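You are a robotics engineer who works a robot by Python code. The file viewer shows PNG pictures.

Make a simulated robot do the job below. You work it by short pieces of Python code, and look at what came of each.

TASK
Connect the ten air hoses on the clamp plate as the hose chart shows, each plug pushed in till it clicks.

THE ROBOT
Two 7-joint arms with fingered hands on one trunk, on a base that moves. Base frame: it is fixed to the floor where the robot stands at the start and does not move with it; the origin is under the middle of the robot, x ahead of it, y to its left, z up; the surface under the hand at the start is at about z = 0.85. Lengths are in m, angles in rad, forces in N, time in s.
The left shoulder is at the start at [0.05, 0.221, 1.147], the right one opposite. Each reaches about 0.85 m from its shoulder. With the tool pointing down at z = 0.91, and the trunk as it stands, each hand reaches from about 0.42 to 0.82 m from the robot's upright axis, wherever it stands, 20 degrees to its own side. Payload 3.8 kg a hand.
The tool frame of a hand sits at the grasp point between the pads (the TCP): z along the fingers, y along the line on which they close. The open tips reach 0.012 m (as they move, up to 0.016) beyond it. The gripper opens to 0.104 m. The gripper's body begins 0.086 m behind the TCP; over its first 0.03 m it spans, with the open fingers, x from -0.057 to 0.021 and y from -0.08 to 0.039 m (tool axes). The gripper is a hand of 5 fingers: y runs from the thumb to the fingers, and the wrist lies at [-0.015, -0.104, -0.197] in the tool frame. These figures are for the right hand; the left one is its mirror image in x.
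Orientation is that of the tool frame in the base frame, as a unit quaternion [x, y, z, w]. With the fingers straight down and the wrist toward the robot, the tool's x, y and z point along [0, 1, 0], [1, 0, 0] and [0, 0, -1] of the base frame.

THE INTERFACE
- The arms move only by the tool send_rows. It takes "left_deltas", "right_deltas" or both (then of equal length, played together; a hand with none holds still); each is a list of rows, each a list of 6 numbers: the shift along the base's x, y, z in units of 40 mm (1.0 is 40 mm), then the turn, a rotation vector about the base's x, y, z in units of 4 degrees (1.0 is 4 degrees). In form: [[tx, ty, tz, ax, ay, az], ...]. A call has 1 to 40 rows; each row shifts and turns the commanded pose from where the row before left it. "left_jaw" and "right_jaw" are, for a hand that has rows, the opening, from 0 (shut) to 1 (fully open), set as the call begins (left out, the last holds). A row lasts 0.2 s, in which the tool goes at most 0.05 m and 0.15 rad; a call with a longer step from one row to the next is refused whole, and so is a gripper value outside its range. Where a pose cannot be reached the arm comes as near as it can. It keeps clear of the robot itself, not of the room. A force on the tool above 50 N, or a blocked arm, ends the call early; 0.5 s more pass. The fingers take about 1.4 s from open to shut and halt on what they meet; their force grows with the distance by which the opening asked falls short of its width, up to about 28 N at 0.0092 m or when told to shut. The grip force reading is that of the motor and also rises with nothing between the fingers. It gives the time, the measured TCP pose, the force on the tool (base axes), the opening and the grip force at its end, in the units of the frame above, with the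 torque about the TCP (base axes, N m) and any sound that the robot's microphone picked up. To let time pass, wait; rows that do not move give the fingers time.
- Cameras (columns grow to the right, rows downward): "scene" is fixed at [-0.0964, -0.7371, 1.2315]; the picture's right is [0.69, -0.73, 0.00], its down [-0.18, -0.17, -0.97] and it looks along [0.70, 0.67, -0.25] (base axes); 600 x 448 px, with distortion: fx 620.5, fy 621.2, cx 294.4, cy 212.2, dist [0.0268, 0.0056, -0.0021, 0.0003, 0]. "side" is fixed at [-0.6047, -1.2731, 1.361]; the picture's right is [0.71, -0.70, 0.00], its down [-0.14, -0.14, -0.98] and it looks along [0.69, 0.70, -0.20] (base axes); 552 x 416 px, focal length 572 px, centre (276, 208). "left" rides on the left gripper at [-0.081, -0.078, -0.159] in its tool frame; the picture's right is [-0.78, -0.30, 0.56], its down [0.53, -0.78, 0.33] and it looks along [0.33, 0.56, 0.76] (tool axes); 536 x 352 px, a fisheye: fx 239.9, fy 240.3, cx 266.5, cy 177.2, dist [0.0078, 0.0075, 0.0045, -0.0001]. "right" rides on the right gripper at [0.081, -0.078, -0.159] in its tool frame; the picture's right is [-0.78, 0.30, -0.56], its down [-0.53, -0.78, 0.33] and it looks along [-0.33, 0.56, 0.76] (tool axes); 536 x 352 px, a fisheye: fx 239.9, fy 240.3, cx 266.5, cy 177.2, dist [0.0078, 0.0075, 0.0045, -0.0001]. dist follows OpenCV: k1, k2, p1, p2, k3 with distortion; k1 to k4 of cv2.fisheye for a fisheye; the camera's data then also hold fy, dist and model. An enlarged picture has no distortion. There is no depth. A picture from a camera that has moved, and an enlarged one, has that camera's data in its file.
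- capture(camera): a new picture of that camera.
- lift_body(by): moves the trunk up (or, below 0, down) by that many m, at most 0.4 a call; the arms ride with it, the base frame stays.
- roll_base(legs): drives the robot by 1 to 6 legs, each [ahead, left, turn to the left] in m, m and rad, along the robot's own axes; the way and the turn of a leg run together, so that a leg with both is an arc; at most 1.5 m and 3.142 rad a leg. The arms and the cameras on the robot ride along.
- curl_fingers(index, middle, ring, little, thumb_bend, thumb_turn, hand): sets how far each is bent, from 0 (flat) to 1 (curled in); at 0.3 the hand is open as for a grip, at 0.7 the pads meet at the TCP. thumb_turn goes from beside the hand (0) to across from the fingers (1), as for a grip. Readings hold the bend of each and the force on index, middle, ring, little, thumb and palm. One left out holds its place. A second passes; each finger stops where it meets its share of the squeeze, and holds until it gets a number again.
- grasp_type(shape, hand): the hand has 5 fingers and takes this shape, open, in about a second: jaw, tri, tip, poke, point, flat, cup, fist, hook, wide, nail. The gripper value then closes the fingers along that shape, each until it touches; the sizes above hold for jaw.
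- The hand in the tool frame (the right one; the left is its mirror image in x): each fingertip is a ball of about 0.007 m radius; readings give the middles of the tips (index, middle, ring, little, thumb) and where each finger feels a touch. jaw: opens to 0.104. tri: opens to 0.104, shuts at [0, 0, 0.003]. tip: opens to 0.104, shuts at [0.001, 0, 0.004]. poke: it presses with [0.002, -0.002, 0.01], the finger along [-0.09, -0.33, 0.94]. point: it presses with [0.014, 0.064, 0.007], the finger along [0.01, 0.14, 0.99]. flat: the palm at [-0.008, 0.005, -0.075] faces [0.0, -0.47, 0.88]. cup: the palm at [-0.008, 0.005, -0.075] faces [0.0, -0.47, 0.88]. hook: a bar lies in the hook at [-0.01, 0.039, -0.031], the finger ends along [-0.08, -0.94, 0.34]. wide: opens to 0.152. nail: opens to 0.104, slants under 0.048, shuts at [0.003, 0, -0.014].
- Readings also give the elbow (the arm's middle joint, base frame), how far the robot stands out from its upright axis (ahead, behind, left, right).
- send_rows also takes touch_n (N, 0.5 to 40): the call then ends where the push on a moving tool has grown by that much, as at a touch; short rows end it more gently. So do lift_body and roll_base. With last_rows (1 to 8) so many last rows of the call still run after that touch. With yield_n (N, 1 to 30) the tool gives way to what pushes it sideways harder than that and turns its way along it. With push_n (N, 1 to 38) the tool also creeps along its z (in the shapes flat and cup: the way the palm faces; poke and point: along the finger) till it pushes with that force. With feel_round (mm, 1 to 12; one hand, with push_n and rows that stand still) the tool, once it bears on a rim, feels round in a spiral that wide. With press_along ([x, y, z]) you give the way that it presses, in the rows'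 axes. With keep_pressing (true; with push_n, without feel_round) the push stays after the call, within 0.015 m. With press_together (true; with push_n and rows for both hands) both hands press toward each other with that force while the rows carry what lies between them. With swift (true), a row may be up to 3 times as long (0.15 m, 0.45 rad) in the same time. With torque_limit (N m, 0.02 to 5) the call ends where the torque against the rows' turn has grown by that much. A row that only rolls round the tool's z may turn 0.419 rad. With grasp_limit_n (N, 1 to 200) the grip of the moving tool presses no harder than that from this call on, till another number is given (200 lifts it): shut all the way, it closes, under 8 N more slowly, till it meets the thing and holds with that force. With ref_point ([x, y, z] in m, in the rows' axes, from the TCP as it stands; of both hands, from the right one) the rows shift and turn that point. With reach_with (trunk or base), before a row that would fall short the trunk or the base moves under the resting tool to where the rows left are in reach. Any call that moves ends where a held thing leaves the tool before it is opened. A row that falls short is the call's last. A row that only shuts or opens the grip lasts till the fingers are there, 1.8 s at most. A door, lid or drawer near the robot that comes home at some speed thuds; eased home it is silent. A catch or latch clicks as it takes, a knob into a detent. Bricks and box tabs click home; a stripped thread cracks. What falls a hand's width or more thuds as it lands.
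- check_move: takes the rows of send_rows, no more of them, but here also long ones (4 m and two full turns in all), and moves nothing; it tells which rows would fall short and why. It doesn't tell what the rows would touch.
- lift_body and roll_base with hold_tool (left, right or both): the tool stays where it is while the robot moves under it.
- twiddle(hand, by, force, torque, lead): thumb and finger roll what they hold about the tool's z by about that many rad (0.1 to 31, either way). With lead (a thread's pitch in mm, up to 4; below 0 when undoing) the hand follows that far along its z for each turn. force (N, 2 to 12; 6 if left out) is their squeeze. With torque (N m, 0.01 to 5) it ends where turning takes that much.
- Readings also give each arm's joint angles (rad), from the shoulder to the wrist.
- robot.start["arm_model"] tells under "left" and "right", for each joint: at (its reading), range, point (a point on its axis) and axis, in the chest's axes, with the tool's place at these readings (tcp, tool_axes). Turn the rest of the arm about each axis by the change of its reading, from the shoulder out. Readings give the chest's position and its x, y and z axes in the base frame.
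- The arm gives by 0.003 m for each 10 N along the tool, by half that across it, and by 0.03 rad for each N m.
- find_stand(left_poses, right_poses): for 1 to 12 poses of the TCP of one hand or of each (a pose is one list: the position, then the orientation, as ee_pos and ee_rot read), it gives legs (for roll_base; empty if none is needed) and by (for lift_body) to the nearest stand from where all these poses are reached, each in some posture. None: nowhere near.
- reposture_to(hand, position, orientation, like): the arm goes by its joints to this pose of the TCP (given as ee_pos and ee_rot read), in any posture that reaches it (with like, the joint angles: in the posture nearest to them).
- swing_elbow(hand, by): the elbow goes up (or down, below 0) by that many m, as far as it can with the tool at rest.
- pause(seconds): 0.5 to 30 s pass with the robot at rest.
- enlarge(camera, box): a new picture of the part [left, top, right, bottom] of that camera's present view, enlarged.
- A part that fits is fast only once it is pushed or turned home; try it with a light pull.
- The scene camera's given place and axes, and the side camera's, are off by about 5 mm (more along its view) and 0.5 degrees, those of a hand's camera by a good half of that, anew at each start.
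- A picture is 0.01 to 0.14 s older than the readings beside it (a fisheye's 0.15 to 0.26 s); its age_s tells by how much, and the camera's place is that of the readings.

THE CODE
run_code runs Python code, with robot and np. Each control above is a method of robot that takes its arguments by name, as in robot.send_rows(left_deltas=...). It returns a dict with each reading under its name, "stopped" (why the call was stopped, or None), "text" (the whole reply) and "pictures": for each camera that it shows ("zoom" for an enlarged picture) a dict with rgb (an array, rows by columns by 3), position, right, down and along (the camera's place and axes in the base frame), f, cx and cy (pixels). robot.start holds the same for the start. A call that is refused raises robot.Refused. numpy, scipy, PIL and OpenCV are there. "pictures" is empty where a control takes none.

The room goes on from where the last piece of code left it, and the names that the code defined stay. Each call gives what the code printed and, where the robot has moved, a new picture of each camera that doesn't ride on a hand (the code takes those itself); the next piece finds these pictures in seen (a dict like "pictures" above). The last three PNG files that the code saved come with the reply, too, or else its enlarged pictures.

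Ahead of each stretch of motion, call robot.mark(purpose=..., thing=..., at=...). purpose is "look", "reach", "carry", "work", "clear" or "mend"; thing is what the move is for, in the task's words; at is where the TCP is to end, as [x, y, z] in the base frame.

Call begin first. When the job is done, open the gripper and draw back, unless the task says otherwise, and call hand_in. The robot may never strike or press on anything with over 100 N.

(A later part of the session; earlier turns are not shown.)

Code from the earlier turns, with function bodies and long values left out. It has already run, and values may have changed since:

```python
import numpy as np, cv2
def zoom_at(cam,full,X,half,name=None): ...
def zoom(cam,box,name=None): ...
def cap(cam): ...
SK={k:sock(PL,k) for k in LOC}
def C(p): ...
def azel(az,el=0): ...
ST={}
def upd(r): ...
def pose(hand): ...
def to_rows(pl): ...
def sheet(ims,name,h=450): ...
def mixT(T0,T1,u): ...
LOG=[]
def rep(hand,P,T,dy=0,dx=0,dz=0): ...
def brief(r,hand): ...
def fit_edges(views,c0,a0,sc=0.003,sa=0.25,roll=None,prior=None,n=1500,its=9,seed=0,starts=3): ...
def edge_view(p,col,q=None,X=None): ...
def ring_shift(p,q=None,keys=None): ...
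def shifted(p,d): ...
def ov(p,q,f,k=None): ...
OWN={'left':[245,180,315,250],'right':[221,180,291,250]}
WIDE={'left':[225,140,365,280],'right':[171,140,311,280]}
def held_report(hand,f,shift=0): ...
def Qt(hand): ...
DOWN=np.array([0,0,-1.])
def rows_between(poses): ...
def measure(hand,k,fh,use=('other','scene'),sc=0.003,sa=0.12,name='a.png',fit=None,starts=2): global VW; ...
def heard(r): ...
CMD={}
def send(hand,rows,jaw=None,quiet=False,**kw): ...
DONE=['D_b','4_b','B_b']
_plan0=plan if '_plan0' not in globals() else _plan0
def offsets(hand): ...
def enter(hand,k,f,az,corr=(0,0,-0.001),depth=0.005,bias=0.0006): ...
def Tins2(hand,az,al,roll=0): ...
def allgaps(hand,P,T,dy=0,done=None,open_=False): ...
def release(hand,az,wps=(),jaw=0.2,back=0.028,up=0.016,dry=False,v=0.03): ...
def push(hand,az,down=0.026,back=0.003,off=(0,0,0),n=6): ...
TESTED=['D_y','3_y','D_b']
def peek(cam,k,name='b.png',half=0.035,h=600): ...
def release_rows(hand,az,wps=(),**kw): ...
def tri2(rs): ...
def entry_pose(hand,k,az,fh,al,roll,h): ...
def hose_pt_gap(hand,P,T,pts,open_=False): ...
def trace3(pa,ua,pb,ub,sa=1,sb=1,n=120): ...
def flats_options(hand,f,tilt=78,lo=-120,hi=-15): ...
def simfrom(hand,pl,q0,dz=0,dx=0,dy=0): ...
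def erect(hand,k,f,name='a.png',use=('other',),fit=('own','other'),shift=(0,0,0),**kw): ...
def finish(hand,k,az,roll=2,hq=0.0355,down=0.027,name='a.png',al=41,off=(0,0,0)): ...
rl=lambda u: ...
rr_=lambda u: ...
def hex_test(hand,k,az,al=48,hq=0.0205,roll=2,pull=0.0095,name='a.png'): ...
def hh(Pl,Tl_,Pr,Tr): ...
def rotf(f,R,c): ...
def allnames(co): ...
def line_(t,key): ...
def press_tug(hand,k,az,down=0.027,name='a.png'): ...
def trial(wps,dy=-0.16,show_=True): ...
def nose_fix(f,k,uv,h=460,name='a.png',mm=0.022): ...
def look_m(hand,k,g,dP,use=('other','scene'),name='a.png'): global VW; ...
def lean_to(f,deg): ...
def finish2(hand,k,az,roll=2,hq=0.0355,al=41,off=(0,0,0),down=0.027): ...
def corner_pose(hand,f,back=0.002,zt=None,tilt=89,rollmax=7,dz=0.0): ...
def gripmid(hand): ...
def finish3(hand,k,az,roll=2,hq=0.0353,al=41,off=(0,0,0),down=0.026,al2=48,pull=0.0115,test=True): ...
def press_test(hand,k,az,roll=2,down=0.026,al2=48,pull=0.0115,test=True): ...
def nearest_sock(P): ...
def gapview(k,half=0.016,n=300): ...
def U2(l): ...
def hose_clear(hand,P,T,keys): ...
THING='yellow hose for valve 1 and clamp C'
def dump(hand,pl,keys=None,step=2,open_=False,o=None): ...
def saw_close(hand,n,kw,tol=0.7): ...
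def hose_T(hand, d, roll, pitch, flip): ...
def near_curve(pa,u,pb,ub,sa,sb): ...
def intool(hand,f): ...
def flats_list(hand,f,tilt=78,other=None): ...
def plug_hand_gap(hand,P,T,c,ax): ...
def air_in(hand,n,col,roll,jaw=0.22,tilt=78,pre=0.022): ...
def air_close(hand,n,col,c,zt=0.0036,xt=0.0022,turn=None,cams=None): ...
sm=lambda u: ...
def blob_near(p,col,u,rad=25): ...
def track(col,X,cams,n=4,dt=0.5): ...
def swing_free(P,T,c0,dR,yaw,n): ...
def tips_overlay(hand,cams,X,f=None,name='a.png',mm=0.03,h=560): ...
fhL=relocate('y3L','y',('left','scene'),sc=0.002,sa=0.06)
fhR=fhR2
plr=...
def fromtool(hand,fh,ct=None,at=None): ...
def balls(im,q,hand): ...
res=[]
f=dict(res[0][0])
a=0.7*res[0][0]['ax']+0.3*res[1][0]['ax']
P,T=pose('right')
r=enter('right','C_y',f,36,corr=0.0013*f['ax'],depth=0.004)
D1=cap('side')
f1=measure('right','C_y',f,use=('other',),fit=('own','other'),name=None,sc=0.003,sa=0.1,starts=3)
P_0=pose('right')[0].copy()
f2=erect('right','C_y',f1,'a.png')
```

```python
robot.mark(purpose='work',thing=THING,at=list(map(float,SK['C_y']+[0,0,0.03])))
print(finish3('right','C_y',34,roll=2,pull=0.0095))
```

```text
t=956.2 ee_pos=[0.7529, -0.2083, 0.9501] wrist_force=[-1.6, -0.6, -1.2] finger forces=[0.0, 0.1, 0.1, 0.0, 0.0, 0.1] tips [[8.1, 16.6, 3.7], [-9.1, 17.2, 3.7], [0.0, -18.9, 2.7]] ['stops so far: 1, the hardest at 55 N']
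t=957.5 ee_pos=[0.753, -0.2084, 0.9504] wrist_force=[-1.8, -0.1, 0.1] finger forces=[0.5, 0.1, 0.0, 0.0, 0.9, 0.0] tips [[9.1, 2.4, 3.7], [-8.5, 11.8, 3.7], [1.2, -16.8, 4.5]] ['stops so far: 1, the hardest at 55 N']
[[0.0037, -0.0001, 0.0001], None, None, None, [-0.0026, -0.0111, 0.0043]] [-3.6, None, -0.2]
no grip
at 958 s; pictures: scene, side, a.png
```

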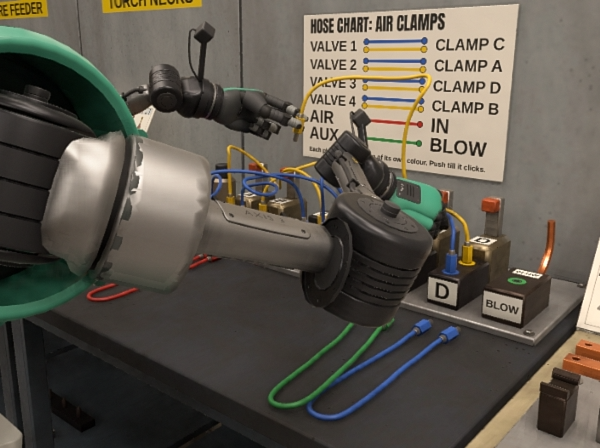

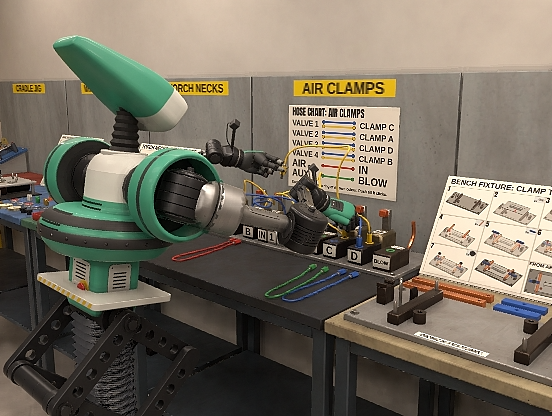

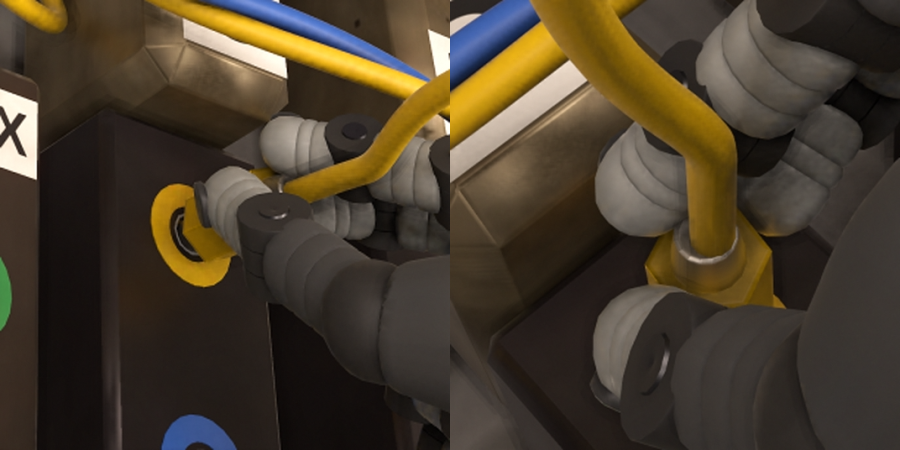

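```python
P,T=pose('right'); f0=dict(f2); f0['at']=T.T@DOWN; f0['ct']=T.T@(SK['C_y']+[0,0,0.021]-P)
WIDE['right']=[200,190,360,350]
f3=measure('right','C_y',f0,use=('other',),fit=('own','other'),name=None,sc=0.003,sa=0.2,starts=3)
print(ST['right_finger forces'],ST['right_fingertips'],ST['right_bend'],ST['right_grip_force'])
print('centre - socket',np.round(1000*(f3['c']-SK['C_y']),1),'top',np.round(1000*(f3['c']-0.012*f3['ax']-SK['C_y']),1))
W=P+np.array(ST['right_fingertips'])[[0,1,4]]@T.T; print(np.round(1000*(W-SK['C_y']),1))
sheet(f3['ims'],'a.png',650); print(LOG[-1][-900:])
```

```text
held: centre [-13.   -5.2  13.1] tilt 32.6 side 7.7 alts [(9.8, [0.0, 0.0, 0.0]), (9.6, [-0.0, -0.2, 0.0]), (8.7, [-0.1, 0.1, 0.1])]
own shift [0.3 1. ] 526 other [1.6 0.3] 306 | tip - socket (mm) [ 1.9 -0.8 -6.1] lean (deg) [12.6 -3.6]
[0.5, 0.1, 0.0, 0.0, 0.9, 0.0] [[0.0091, 0.0024, 0.0037], [-0.0085, 0.0118, 0.0037], [-0.0249, -0.0073, -0.0556], [-0.0357, -0.0081, -0.0617], [0.0012, -0.0168, 0.0045]] [0.7, 0.66, 0.95, 0.96, 0.64, 1.0] 15.5
centre - socket [-4.   0.9 20.2] top [-6.7  1.6 31.8]
[[  8.7   2.   42. ]
 [  3.1 -13.5  30.8]
 [ -6.2  14.8  35.4]]
rque: [0.11, -0.05, -0.09]
right_finger_gap: 0.0075
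right_grip_force: 15.5
right_shape: tri
right_bend: [0.7, 0.66, 0.95, 0.96, 0.64, 1.0]
right_finger forces: [0.5, 0.1, 0.0, 0.0, 0.9, 0.0]
right_fingertips: [[0.0091, 0.0024, 0.0037], [-0.0085, 0.0118, 0.0037], [-0.0249, -0.0073, -0.0556], [-0.0357, -0.0081, -0.0617], [0.0012, -0.0168, 0.0045]]
right_touch: [[0.0037, -0.0001, 0.0001], -, -, -, [-0.0026, -0.0111, 0.0043]]
right_joint angles: [1.321, 0.431, -1.161, 1.354, 0.3, -1.292, 2.114]
right_elbow: [0.331, -0.4126, 1.0508]
right joints allow a turn about the tool's z of: [1.396, -2.793]
trunk travel left (down, up): [-0.224, 0.233]
robot x, y, heading: [0.0218, -0.0962, 0.006]
stands out: [0.752, 0.341, 0.489, 0.396]
chest position: [0.0309, -0.0993, 1.1507]
chest axes: [[0.9897, 0.0037, -0.1432], [-0.0037, 1.0, 0.0001], [0.1432, 0.0005, 0.9897]]
stops so far: 1, the hardest at 55 N
at 958 s; pictures: a.png
```

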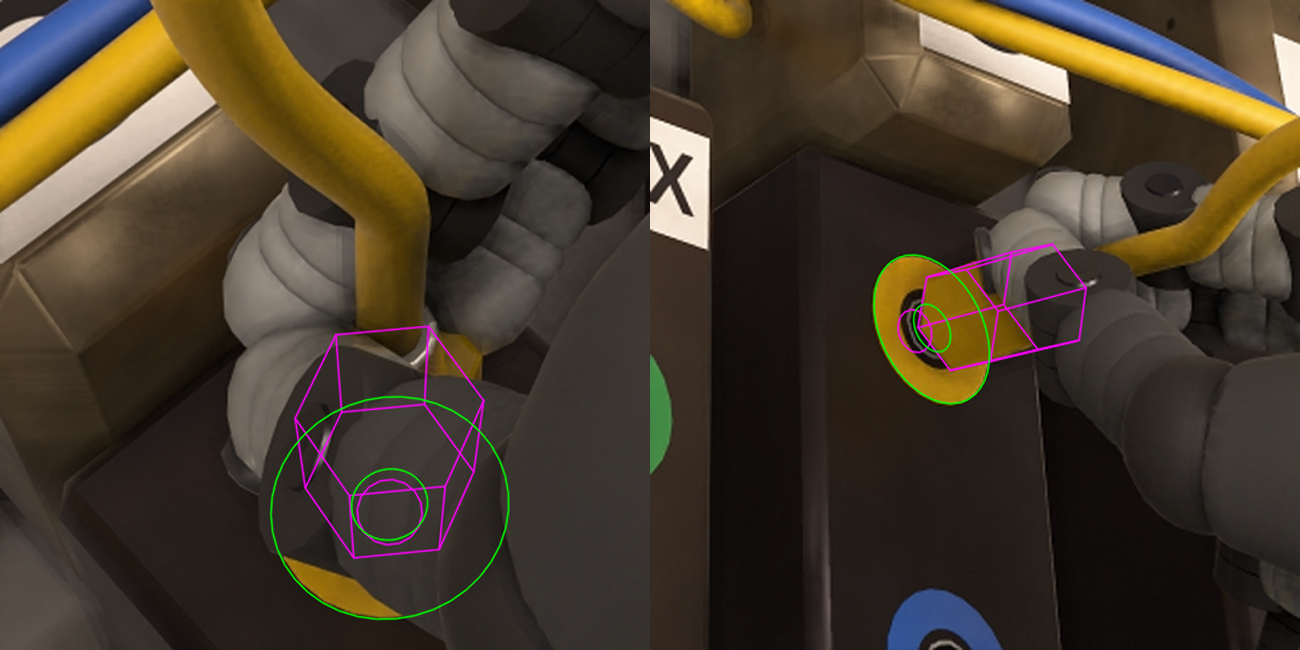

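```python
r=upd(robot.pause(seconds=0.5)); brief(r,'right'); print(r.get('right_touch'),offsets('right') if r.get('right_touch') else None, r.get('right_mean force'))
P,T=pose('right'); W=P+np.array(ST['right_fingertips'])[[0,1,4]]@T.T; print(np.round(1000*(W-SK['C_y']),1))
sheet([peek('left','C_y',name=None,half=0.03),zoom('right',OWN['right'])],'a.png',600)
```

```text
t=958.6 ee_pos=[0.7519, -0.209, 0.9507] wrist_force=[-1.2, 0.5, -0.2] finger forces=[3.2, 9.7, 0.1, 0.0, 15.2, 0.1] tips [[8.0, 0.4, 2.3], [-9.3, 10.2, 3.4], [1.8, -8.4, 1.8]] ['stops so far: 1, the hardest at 55 N']
[[0.0033, 0.0004, 0.0005], [-0.0073, 0.0058, 0.004], None, None, [0.0008, -0.0054, 0.0019]] [-1.8, 0.6, 0.1] [-1.47, 0.04, -0.11]
[[  5.1   2.1  42.6]
 [  0.4 -13.2  30.8]
 [ -3.9   6.6  38.5]]
at 959 s; pictures: scene, side, a.png
```

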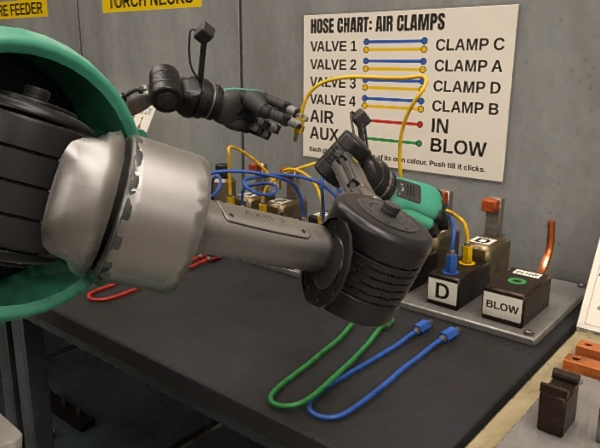

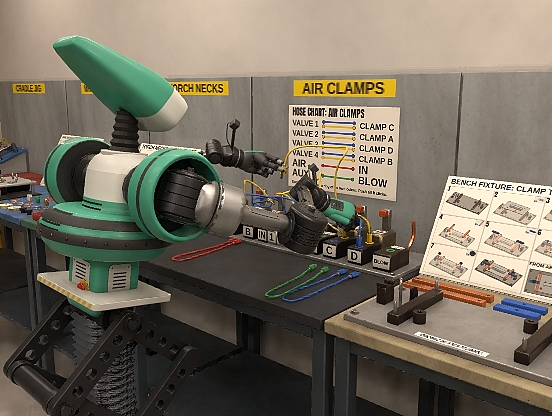

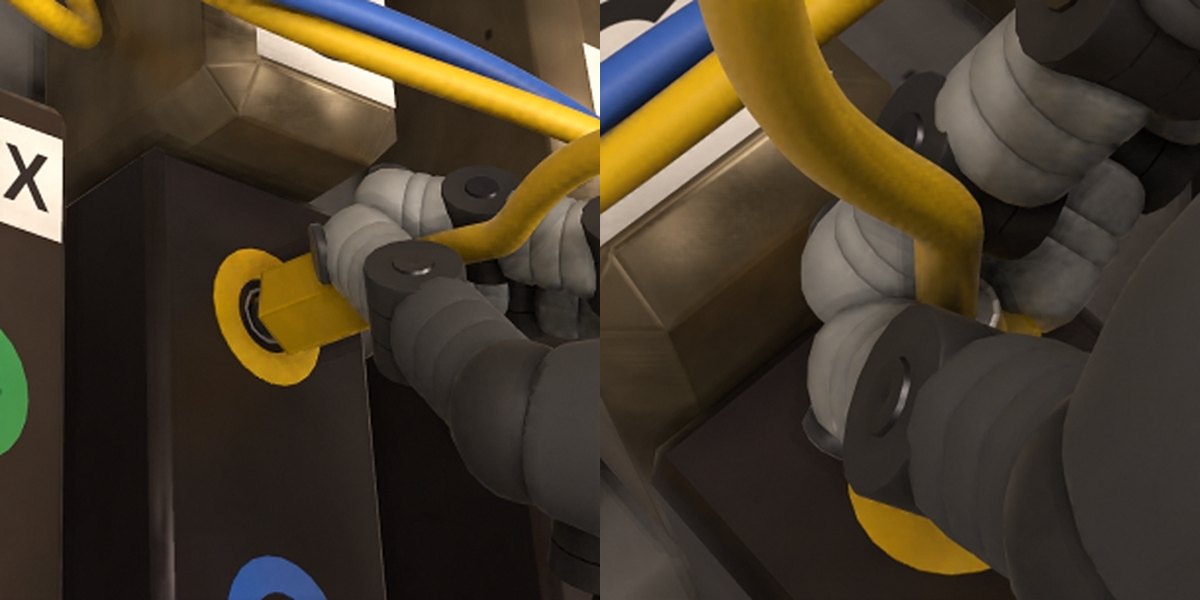

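```python
print(press_test('right','C_y',34,roll=2,pull=0.0095))
```

```text
t=960.4 ee_pos=[0.7515, -0.2096, 0.948] wrist_force=[9.0, 0.3, 33.4] finger forces=[12.7, 14.3, 0.1, 0.1, 24.8, 0.0] tips [[8.1, -1.6, 3.2], [-8.9, 9.2, 2.0], [6.0, -7.6, 1.0]] ['stops so far: 1, the hardest at 55 N']
[] [[0.0051, -0.0024, 0.0003], [-0.0068, 0.0053, 0.0047], None, None, [0.0025, -0.0055, 0.0028]] [0.04, 0.02, -0.03]
pressed, not tested
at 961 s; pictures: scene, side, a.png
```

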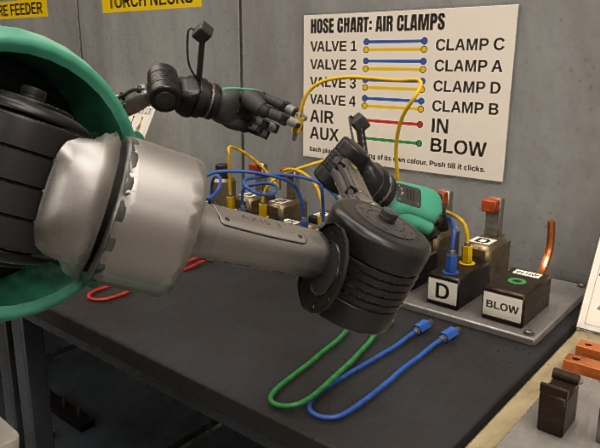

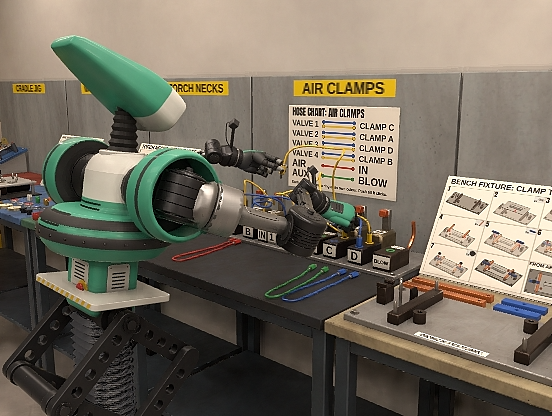

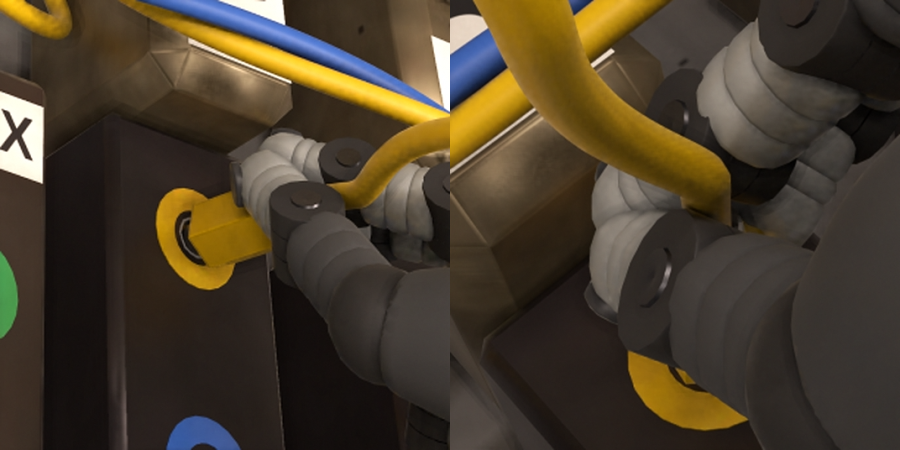

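```python
fl=C(cap('left')); fl=C(cap('left'))
pz=zoom_at('left',fl,SK['C_y']+[0,0,0.018],22); d2,n=ring_shift(pz,keys=['C_y']); print(d2,n); qz=shifted(pz,d2)
po=zoom('right',OWN['right']); d,n=ring_shift(zoom('right',WIDE['right'])); print(d,n); qo=shifted(po,d)
g=dict(f3); g['ax']=DOWN.copy(); g['c']=SK['C_y']+[0,0,0.021]; g['roll']=f3['roll']
V=[edge_view(pz,'y',qz,g['c'])]
fa=fit_edges(V,g['c'],DOWN,sc=0.002,sa=0.2,its=14,starts=4,n=1300); print(np.round(1000*(fa['tip']-SK['C_y']),1),np.round(np.degrees(fa['ax'][:2]),1),fa['score'])
g['roll']=fa['roll']
sheet([ov(pz,qz,g,'C_y'),ov(pz,qz,fa,'C_y'),ov(po,qo,g,'C_y')],'a.png',500)
P,T=pose('right'); W=P+np.array(ST['right_fingertips'])[[0,1,4]]@T.T; print(np.round(1000*(W-SK['C_y']),1)); print(CMD['right'][0],P, fl['position'])
```

```text
[0.0006649  0.00065105 0.        ] 164
[2.27321412e-05 2.03107772e-03 0.00000000e+00] 576
[ 1.2 -0.8 -6.5] [ 9.  -0.5] 19.60182793570301
[[  4.    3.5  39.4]
 [ -0.8 -13.3  29.3]
 [ -1.8   6.9  39.3]]
[ 0.74941289 -0.21067758  0.9247    ] [ 0.7515 -0.2096  0.948 ] [0.54281331 0.05263785 1.25268548]
at 961 s; pictures: a.png
```

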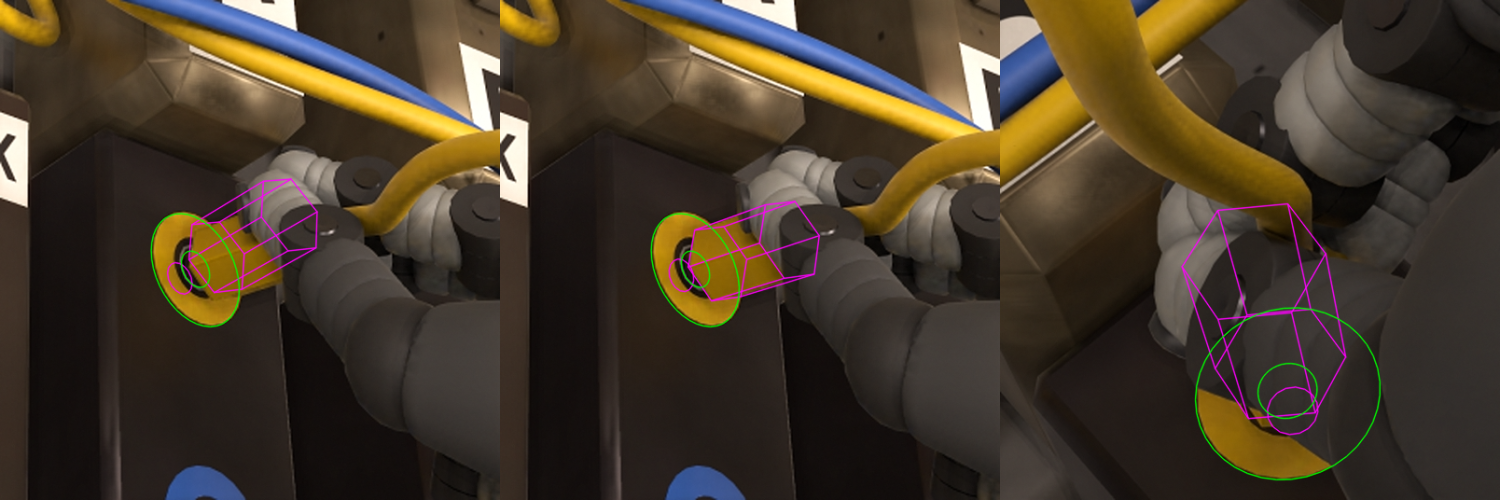

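```python
robot.mark(purpose='mend',thing=THING,at=list(map(float,pose('right')[0]+[0.004,0.002,0])))
fw=azel(28)
rows=[[*map(float,(fw*a+np.array([0,0,b]))/1000/0.04),0,0,0] for a,b in ((2.5,6),(2.5,3),(2,0),(0,0))]
r=send('right',rows); print(heard(r),r.get('right_touch'),CMD['right'][0])
def leanfit(cam,k,col,depth=0.007,half=22):
    cap(cam); fl=C(cap(cam)); pz=zoom_at(cam,fl,SK[k]+[0,0,0.018],half); d2,n=ring_shift(pz,keys=[k]); qz=shifted(pz,d2*(n>60)); c=SK[k]+[0,0,0.028-depth]
    fa=fit_edges([edge_view(pz,col,qz,c)],c,DOWN,sc=0.003,sa=0.2,its=14,starts=4,n=1300); print('tip',np.round(1000*(fa['tip']-SK[k]),1),'lean',np.round(np.degrees(fa['ax'][:2]),1),round(fa['score'],1))
    g=dict(fa); g['ax']=DOWN.copy(); g['c']=SK[k]+[0,0,fa['c'][2]-SK[k][2]]; return ov(pz,qz,g,k),fa
im,fa=leanfit('left','C_y','y'); sheet([im,zoom('right',OWN['right'])],'a.png',600)
```

```text
t=961.8 ee_pos=[0.7552, -0.2103, 0.9464] wrist_force=[-0.3, -2.7, 16.4] finger forces=[6.8, 14.1, 0.1, 0.1, 18.2, 0.0] tips [[8.1, -1.6, 3.2], [-9.0, 7.5, 2.3], [4.9, -8.0, 2.2]] ['stops so far: 1, the hardest at 55 N']
[] [[0.0051, -0.0034, 0.0008], [-0.0068, 0.0047, 0.0035], None, None, [0.0031, -0.0056, 0.002]] [ 0.75559352 -0.20739128  0.9337    ]
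tip [ 0.1  1.4 -8.6] lean [3.1 0.6] 18.7
at 962 s; pictures: scene, side, a.png
```

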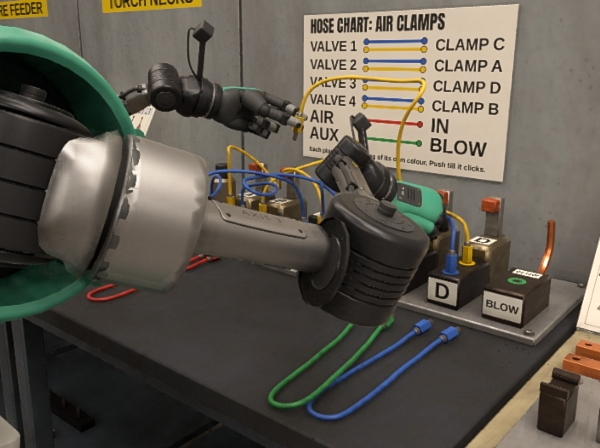

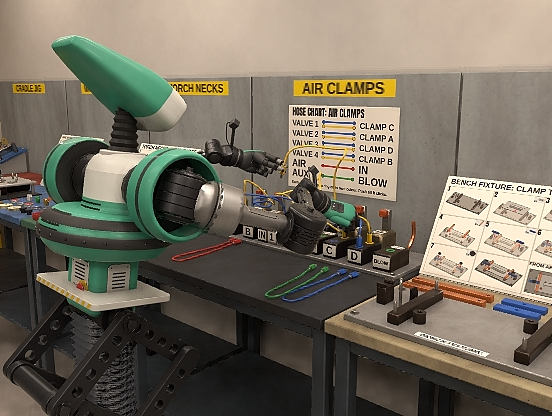

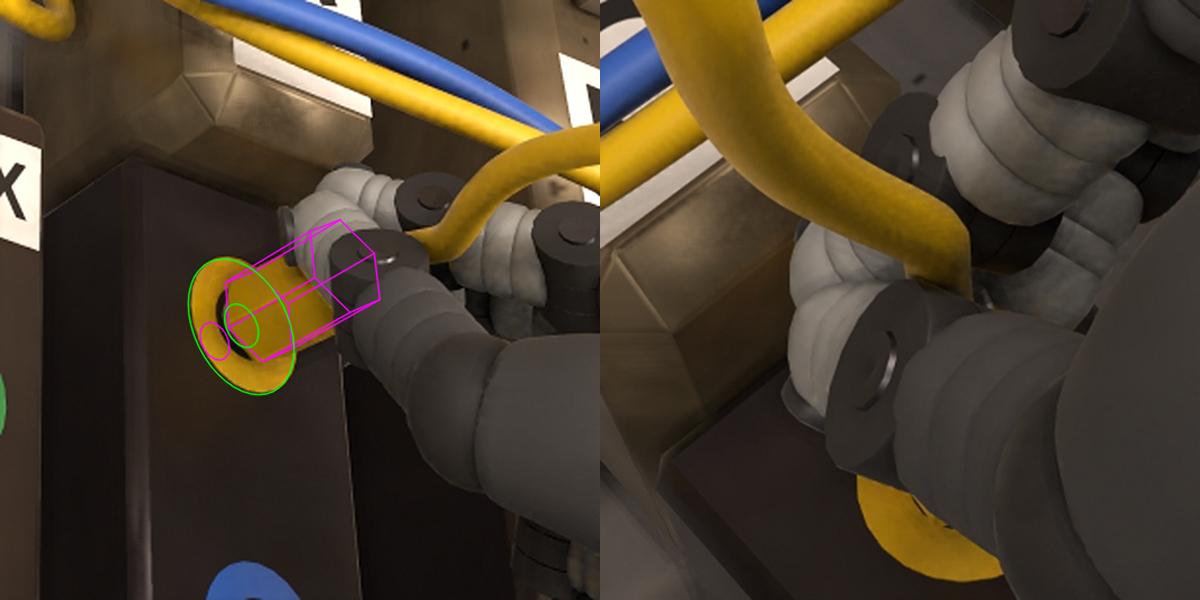

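```python
r=push('right',34,down=0.016,back=0.0,off=(0,-0.0012,0),n=4)
im,fa=leanfit('left','C_y','y',depth=0.014); sheet([im,zoom('right',OWN['right'])],'a.png',600)
```

```text
t=962.8 ee_pos=[0.7547, -0.208, 0.9425] wrist_force=[2.8, -2.1, 32.2] finger forces=[9.9, 15.5, 0.0, 0.0, 25.2, 0.0] tips [[8.1, -1.6, 3.2], [-9.0, 7.5, 2.3], [6.9, -7.4, 1.7]] ['heard: snap', 'stops so far: 1, the hardest at 55 N']
['heard: snap'] [[0.0044, -0.0028, 0.0003], [-0.0063, 0.0052, 0.0043], None, None, [0.003, -0.0059, 0.0019]] [-0.04, 0.04, -0.05]
tip [  2.9  -2.5 -13.3] lean [ 7.5 -6.7] 23.4
at 963 s; pictures: scene, side, a.png
```

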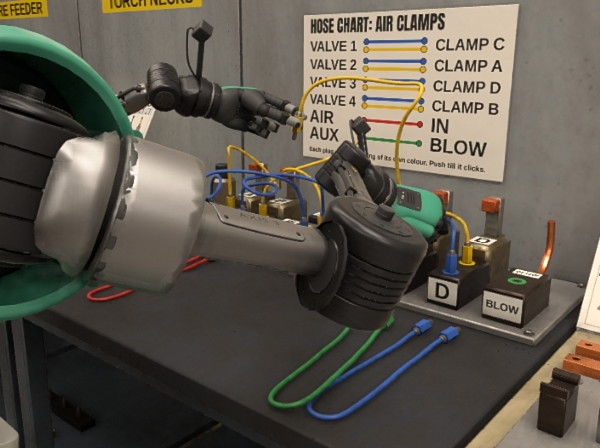

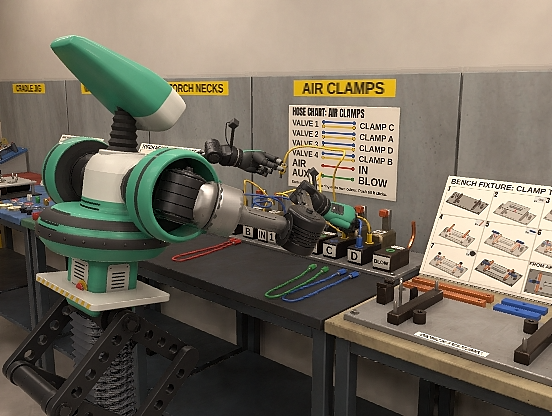

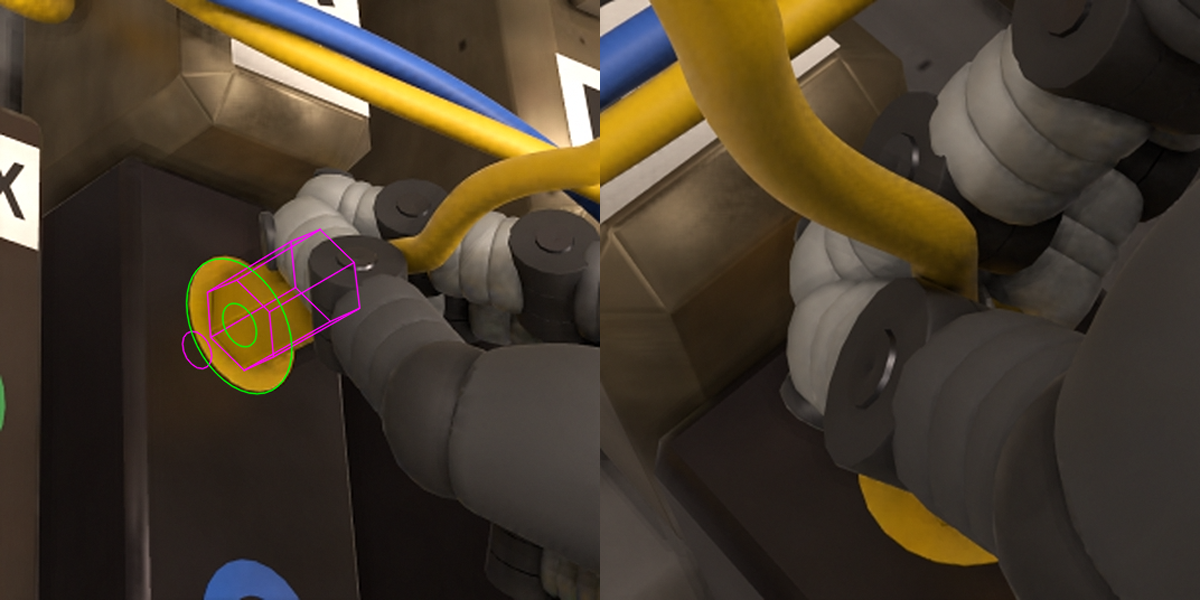

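```python
def regrip(hand,k,az,al,hq,off=(0,0,0),lim=20,roll=0):
    T2=Tins2(hand,az,al,roll); P2=SK[k]+[0,0,hq]-T2@Qt(hand)+np.array(off); P,T=pose(hand); Pc,Tc=CMD[hand]
    rows=rows_between([(Pc,Tc),(P,T),(P,T)])+to_rows(_plan0(hand,[(P2,T2)],v=0.008,w=0.08,start=(P,T)))
    r=send(hand,rows,jaw=0.2)
    r=send(hand,[[0]*6]*2,jaw=0.0,grasp_limit_n=lim)
    if ST[hand+'_finger forces'][4]<8: r=upd(robot.pause(seconds=0.8)); brief(r,hand)
    return r
r=hex_test('right','C_y',34,al=48,roll=2,pull=0.0095)
```

```text
t=964.8 ee_pos=[0.7516, -0.2089, 0.9338] wrist_force=[0.2, 0.4, 0.6] finger forces=[0.0, 0.0, 0.0, 0.0, 0.0, 0.0] tips [[9.0, 18.1, 4.0], [-9.5, 17.0, 3.3], [0.0, -17.6, 3.2]] ['stops so far: 1, the hardest at 55 N']
t=966.1 ee_pos=[0.7527, -0.2092, 0.9345] wrist_force=[-1.5, -0.7, -0.3] finger forces=[7.7, 8.8, 0.0, 0.1, 16.0, 0.0] tips [[9.2, 10.3, 3.5], [-9.2, 10.6, 3.6], [-1.1, -14.5, 1.5]] ['stops so far: 1, the hardest at 55 N']
[-1.2, 3.0, 3.0]
t=967.6 ee_pos=[0.7529, -0.2086, 0.9408] wrist_force=[-1.1, -0.4, -7.6] finger forces=[6.8, 13.2, 0.0, 0.0, 19.2, 0.0] tips [[9.3, 5.8, 3.3], [-11.7, 10.4, 3.9], [-4.5, -12.4, 1.2]] ['stops so far: 1, the hardest at 55 N']
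rise 6.3 [] [-0.77 -0.04  0.34] [-1.53, -0.76, -7.78]
at 968 s; pictures: scene, side, a.png
```

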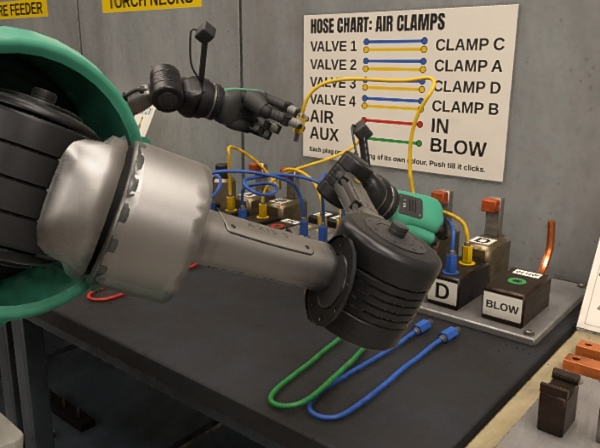

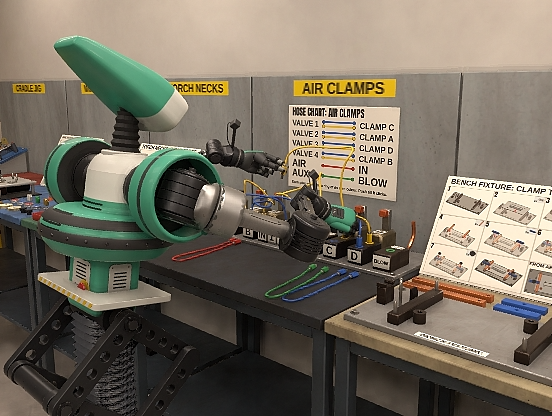

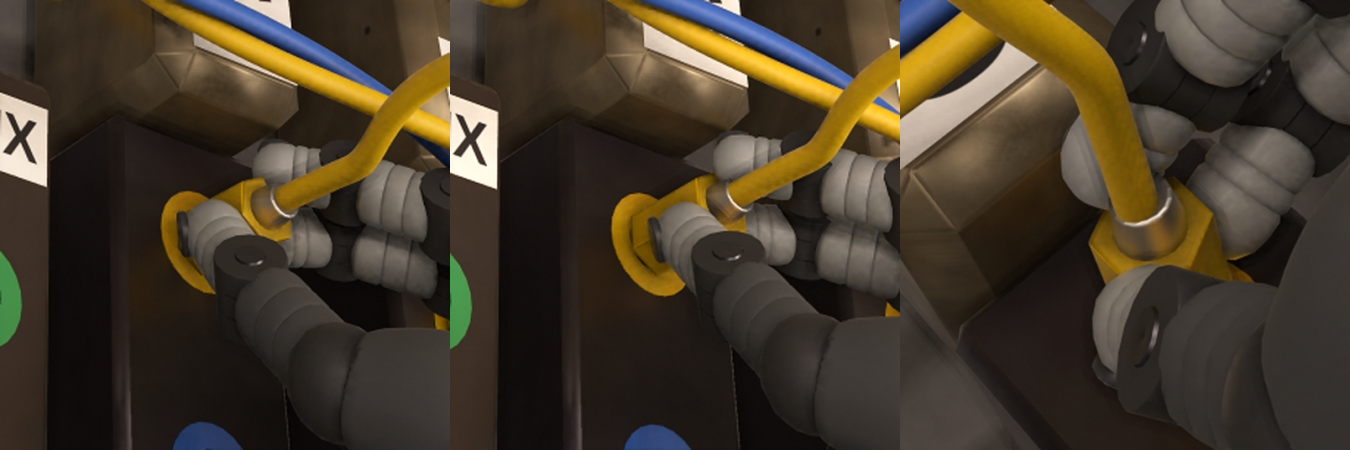

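```python
robot.mark(purpose='work',thing=THING,at=list(map(float,pose('right')[0]-[0,0,0.008])))
r=send('right',[[0,0,-0.0045/0.04,0,0,0]]*4); print(heard(r))
DONE.append('C_y'); print(TESTED)
sheet([peek('left','C_y',name=None,half=0.02),zoom('right',OWN['right'])],'a.png',450)
for az_ in (10,20,30):
    T2=Tins2('right',az_,48,2); P2=SK['D_b']+[0,0,0.0205]-T2@Qt('right')
    print(az_,allgaps('right',P2,T2,0.008,done=[d for d in DONE if d!='D_b']),hose_clear('right',P2,T2,['3Db','3Dy']),rep('right',P2,T2))
az_=22; T2=Tins2('right',az_,48,2); P2=SK['D_b']+[0,0,0.0205]-T2@Qt('right')
wps=[(np.array([0.672,-0.262,0.968]),mixT(pose('right')[1],T2,0.5)),(P2-0.034*azel(az_)+[0,0,0.012],T2),(P2,T2,0.012)]
pl=release('right',34,wps,dry=True)
for p_,t_ in pl[0]: print(np.round(p_,3),allgaps('right',p_,t_,0.008,done=[d for d in DONE if d!='C_y']),allgaps('right',p_,t_,0.008,done=['C_y']),hose_clear('right',p_,t_,['3Db','3Dy']))
```

```text
t=968.7 ee_pos=[0.7515, -0.2083, 0.9358] wrist_force=[0.3, -0.6, 14.1] finger forces=[12.2, 15.1, 0.0, 0.0, 23.1, 0.0] tips [[8.7, 7.1, 2.4], [-11.3, 10.4, 4.8], [-2.7, -11.3, 1.4]] ['stops so far: 1, the hardest at 55 N']
[]
['D_y', '3_y', '4_b', '3_b', 'B_b', 'B_y', '4_y', '2_y', 'A_y', '2_b', 'A_b']
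10 [ 7 13 34 39] [5, 39] ([0.86, 0.36, -0.66, 1.6, -0.26, -1.57, 2.16], 0.44, [0.27, -0.4, 0.95])
20 [ 7 13 32 37] [5, 37] ([0.87, 0.51, -0.71, 1.68, -0.08, -1.43, 2.12], 0.58, [0.26, -0.44, 0.96])
30 [ 7 13 30 35] [5, 35] ([0.89, 0.65, -0.76, 1.72, 0.1, -1.26, 2.07], 0.75, [0.25, -0.48, 0.98])
[ 0.746 -0.212  0.938] [10 16 12 12] [10 16  0  3] [-6, -3]
[ 0.731 -0.222  0.946] [21 22 17 11] [21 22 12 11] [-10, 2]
[ 0.71  -0.236  0.956] [34 30 20  8] [34 30 37 35] [0, 19]
[ 0.688 -0.252  0.962] [35 41 18 10] [35 41 64 62] [12, 42]
[ 0.675 -0.271  0.962] [35 46 19 10] [35 46 85 86] [18, 58]
[ 0.671 -0.294  0.955] [28 36 13  9] [ 28  36 100 102] [13, 64]
[ 0.673 -0.308  0.947] [20 27 13 13] [ 20  27 106 110] [14, 64]
[ 0.681 -0.309  0.942] [15 21  8  9] [ 15  21 101 105] [10, 57]
[ 0.691 -0.305  0.938] [11 17  1  4] [11 17 91 96] [4, 47]
[ 0.698 -0.302  0.936] [ 8 14 -2  5] [ 8 14 85 90] [4, 39]
[ 0.701 -0.301  0.935] [ 7 13 -2  6] [ 7 13 82 88] [5, 37]
at 969 s; pictures: scene, side, a.png
```

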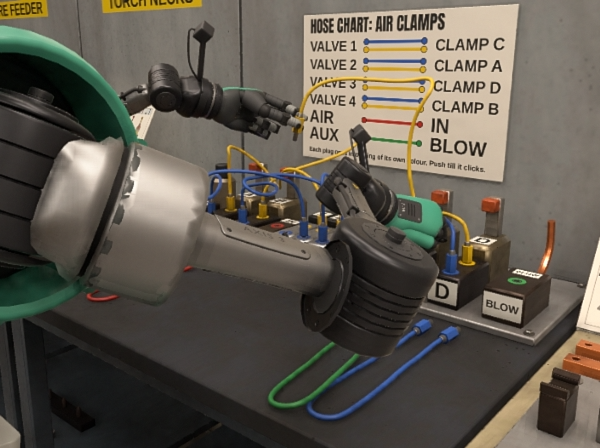

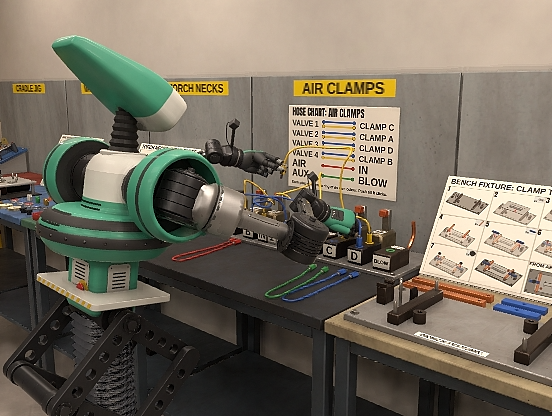

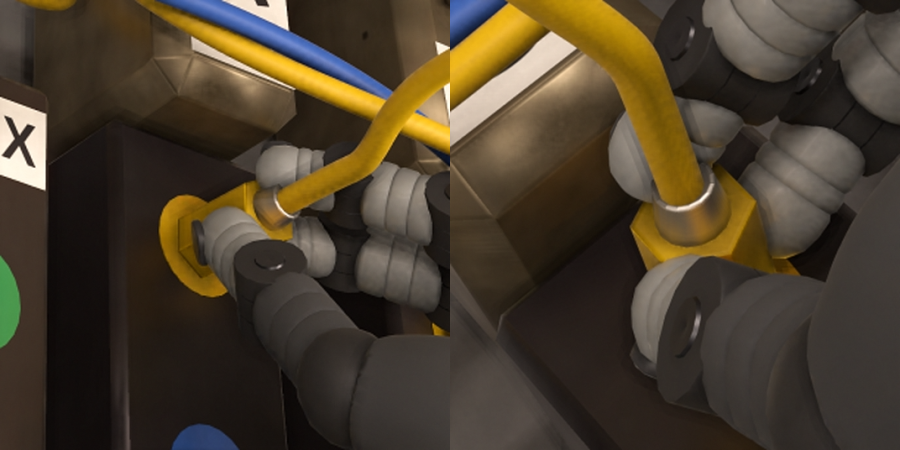

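```python
TESTED.append('C_y')
rows=release_rows('right',34,wps)
robot.mark(purpose='reach',thing='blue hose for valve 3 and clamp D',at=list(map(float,P2)))
r=send('right',rows,jaw=0.22,grasp_limit_n=200); print(r['stopped'],heard(r))
sheet([peek('left','D_b',name=None,half=0.03),zoom('right',OWN['right'])],'a.png',450)
```

```text
t=972.4 ee_pos=[0.6997, -0.3004, 0.9342] wrist_force=[0.6, -0.1, -0.2] finger forces=[0.0, 0.0, 0.0, 0.0, 0.0, 0.0] tips [[8.4, 19.5, 4.4], [-8.7, 18.3, 4.4], [-1.1, -20.4, 3.1]] ['stops so far: 1, the hardest at 55 N']
None []
at 972 s; pictures: scene, side, a.png
```

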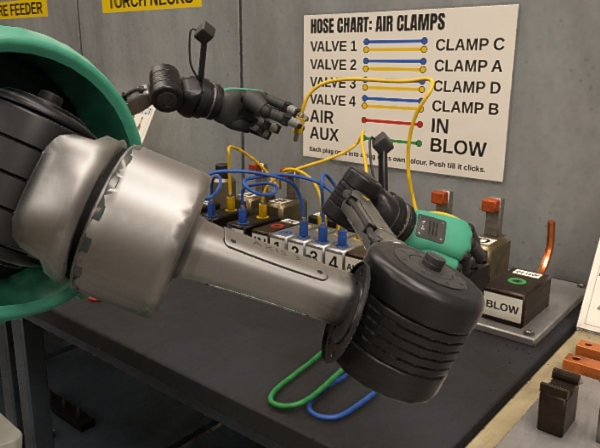

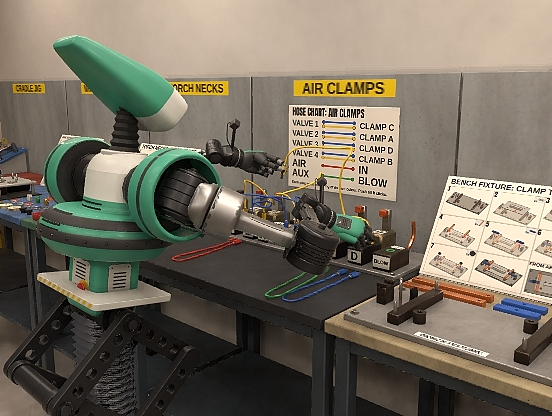

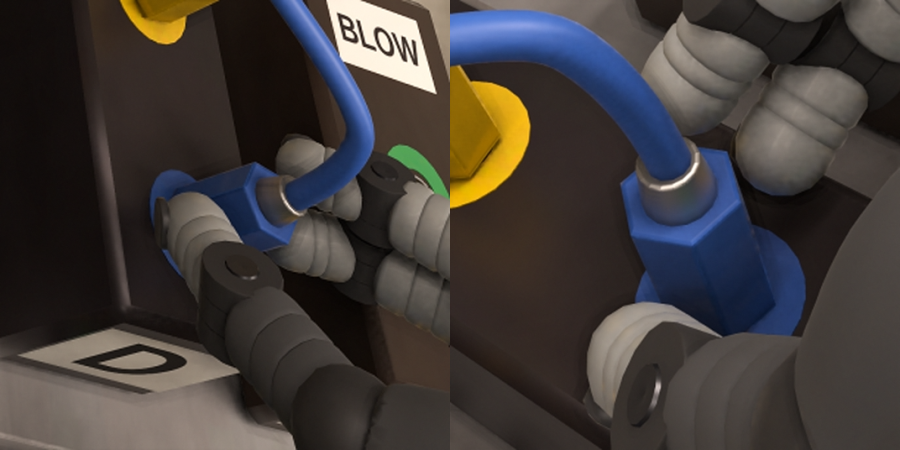

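```python
def pull_test(hand,k,pull=0.0095,close=True,name='a.png'):
    oh='left' if hand=='right' else 'right'; F0=None
    if close:
        r=send(hand,[[0]*6]*2,jaw=0.0,grasp_limit_n=24)
        if ST[hand+'_finger forces'][4]<8: r=upd(robot.pause(seconds=0.8)); brief(r,hand)
        print(offsets(hand) if r.get(hand+'_touch') else None); F0=r.get(hand+'_mean force')
    p0=peek(oh,k,name=None,half=0.02); z0=pose(hand)[0][2]
    r=send(hand,[[0,0,pull/3/0.04,0,0,0]]*3+[[0]*6]*2); print('rise',round(1000*(pose(hand)[0][2]-z0),1),heard(r),F0,r.get(hand+'_mean force'))
    sheet([p0,peek(oh,k,name=None,half=0.02),zoom(hand,OWN[hand])],name,450); return r
robot.mark(purpose='work',thing='blue hose for valve 3 and clamp D',at=list(map(float,P2+[0,0,0.005])))
r=pull_test('right','D_b',pull=0.0098)
```

```text
t=973.8 ee_pos=[0.6993, -0.3004, 0.9327] wrist_force=[-1.9, 0.2, -0.3] finger forces=[11.8, 10.3, 0.0, 0.0, 22.7, 0.0] tips [[10.0, 12.1, 4.1], [-7.7, 10.6, 3.0], [0.0, -10.8, 1.7]] ['stops so far: 1, the hardest at 55 N']
[-1.0, 5.3, 0.3]
t=975.1 ee_pos=[0.7001, -0.3018, 0.9411] wrist_force=[-2.2, -0.2, -9.0] finger forces=[10.8, 16.2, 0.1, 0.0, 21.5, 0.0] tips [[8.2, 8.0, 2.8], [-5.1, 10.0, 3.5], [-5.1, -11.5, 1.5]] ['stops so far: 1, the hardest at 55 N']
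rise 8.4 [] [-0.17, -0.52, 0.26] [-1.7, 0.4, -9.55]
at 975 s; pictures: scene, side, a.png
```

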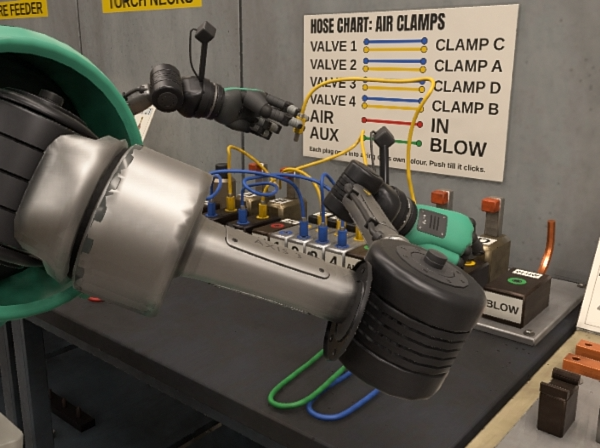

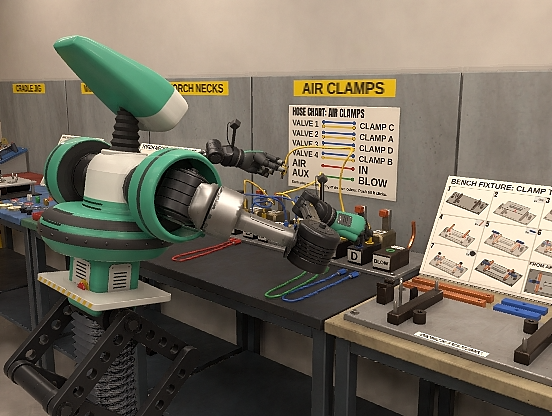

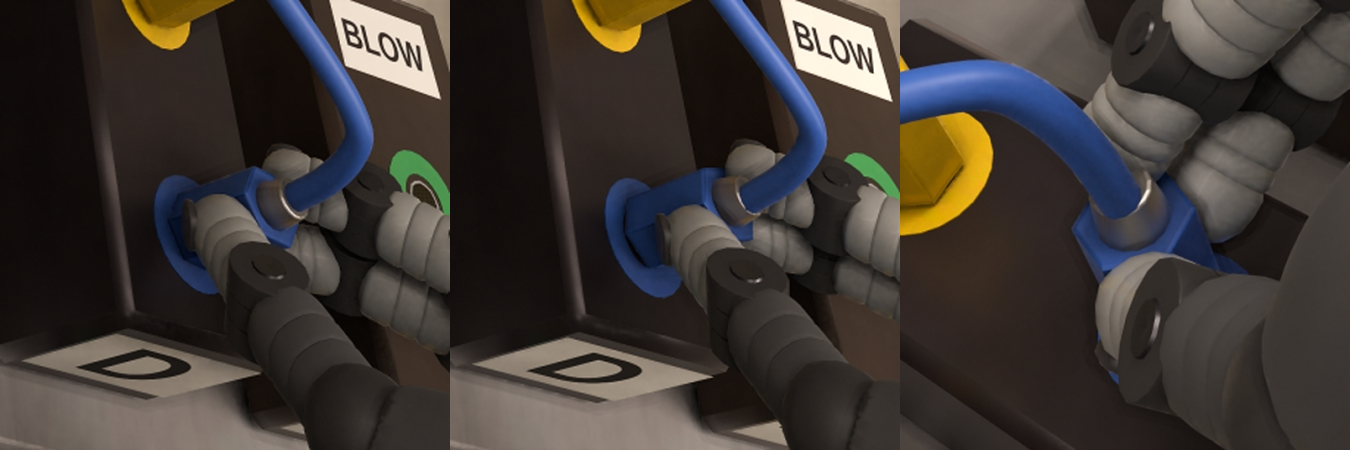

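```python
r=send('right',[[0,0,-0.0045/0.04,0,0,0]]*4); print(heard(r)); TESTED.append('D_b')
print({k:np.round(SK[k],3) for k in SK})
print(ST['left_fingertips'],ST['left_finger forces'])
# refit the plug in the left hand
S1=cap('scene'); cap('left'); P,T=pose('left'); g0=fromtool('left',fhL)
po=zoom('left',OWN['left']); ps=zoom_at('scene',C(S1),g0['c'],37)
V=[edge_view(po,'y',C(po),g0['c']),edge_view(ps,'y',C(ps),g0['c'])]
fa=fit_edges(V,g0['c'],g0['ax'],sc=0.003,sa=0.15,its=14,starts=3,roll=g0['roll'],n=1300); held_report('left',fa,np.zeros(3)); intool('left',fa)
sheet([ov(po,C(po),fa),ov(ps,C(ps),fa)],'a.png',500)
```

```text
t=976.1 ee_pos=[0.7007, -0.3009, 0.9374] wrist_force=[-0.3, -1.0, 12.4] finger forces=[18.7, 15.7, 0.0, 0.0, 23.2, 0.1] tips [[8.2, 8.0, 2.8], [-5.1, 10.0, 3.5], [-3.4, -9.6, 1.5]] ['stops so far: 1, the hardest at 55 N']
[]
{'AIR_r': array([0.696, 0.315, 0.912]), 'IN_r': array([0.709, 0.069, 0.912]), 'AUX_g': array([ 0.72 , -0.143,  0.912]), 'BLOW_g': array([ 0.733, -0.389,  0.912]), 'A_b': array([0.676, 0.223, 0.912]), 'A_y': array([0.731, 0.226, 0.912]), 'B_b': array([0.68 , 0.133, 0.912]), 'B_y': array([0.735, 0.136, 0.912]), '1_b': array([0.686, 0.025, 0.912]), '1_y': array([0.741, 0.027, 0.912]), '2_b': array([ 0.688, -0.017,  0.912]), '2_y': array([ 0.743, -0.014,  0.912]), '3_b': array([ 0.69 , -0.059,  0.912]), '3_y': array([ 0.745, -0.056,  0.912]), '4_b': array([ 0.693, -0.101,  0.912]), '4_y': array([ 0.748, -0.098,  0.912]), 'C_b': array([ 0.698, -0.21 ,  0.912]), 'C_y': array([ 0.753, -0.207,  0.912]), 'D_b': array([ 0.703, -0.3  ,  0.912]), 'D_y': array([ 0.758, -0.297,  0.912])}
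[[-0.0072, 0.0108, 0.0039], [0.0083, 0.0113, 0.0033], [0.025, -0.0048, -0.0652], [0.0374, -0.0059, -0.0704], [0.0006, -0.013, 0.0026]] [9.5, 8.1, 0.0, 0.0, 17.5, 0.1]
held: centre [ 4.2 -0.9  2.6] tilt 80.8 side -0.4 alts [(57.9, [0.0, 0.0, 0.0]), (57.8, [-0.0, -0.0, -0.0]), (57.0, [-0.0, -0.0, -0.0])]
in tool [ 4.2 -0.9  2.6] tilt 80.8 side -0.4 hexroll -25.2
at 976 s; pictures: scene, side, a.png
```

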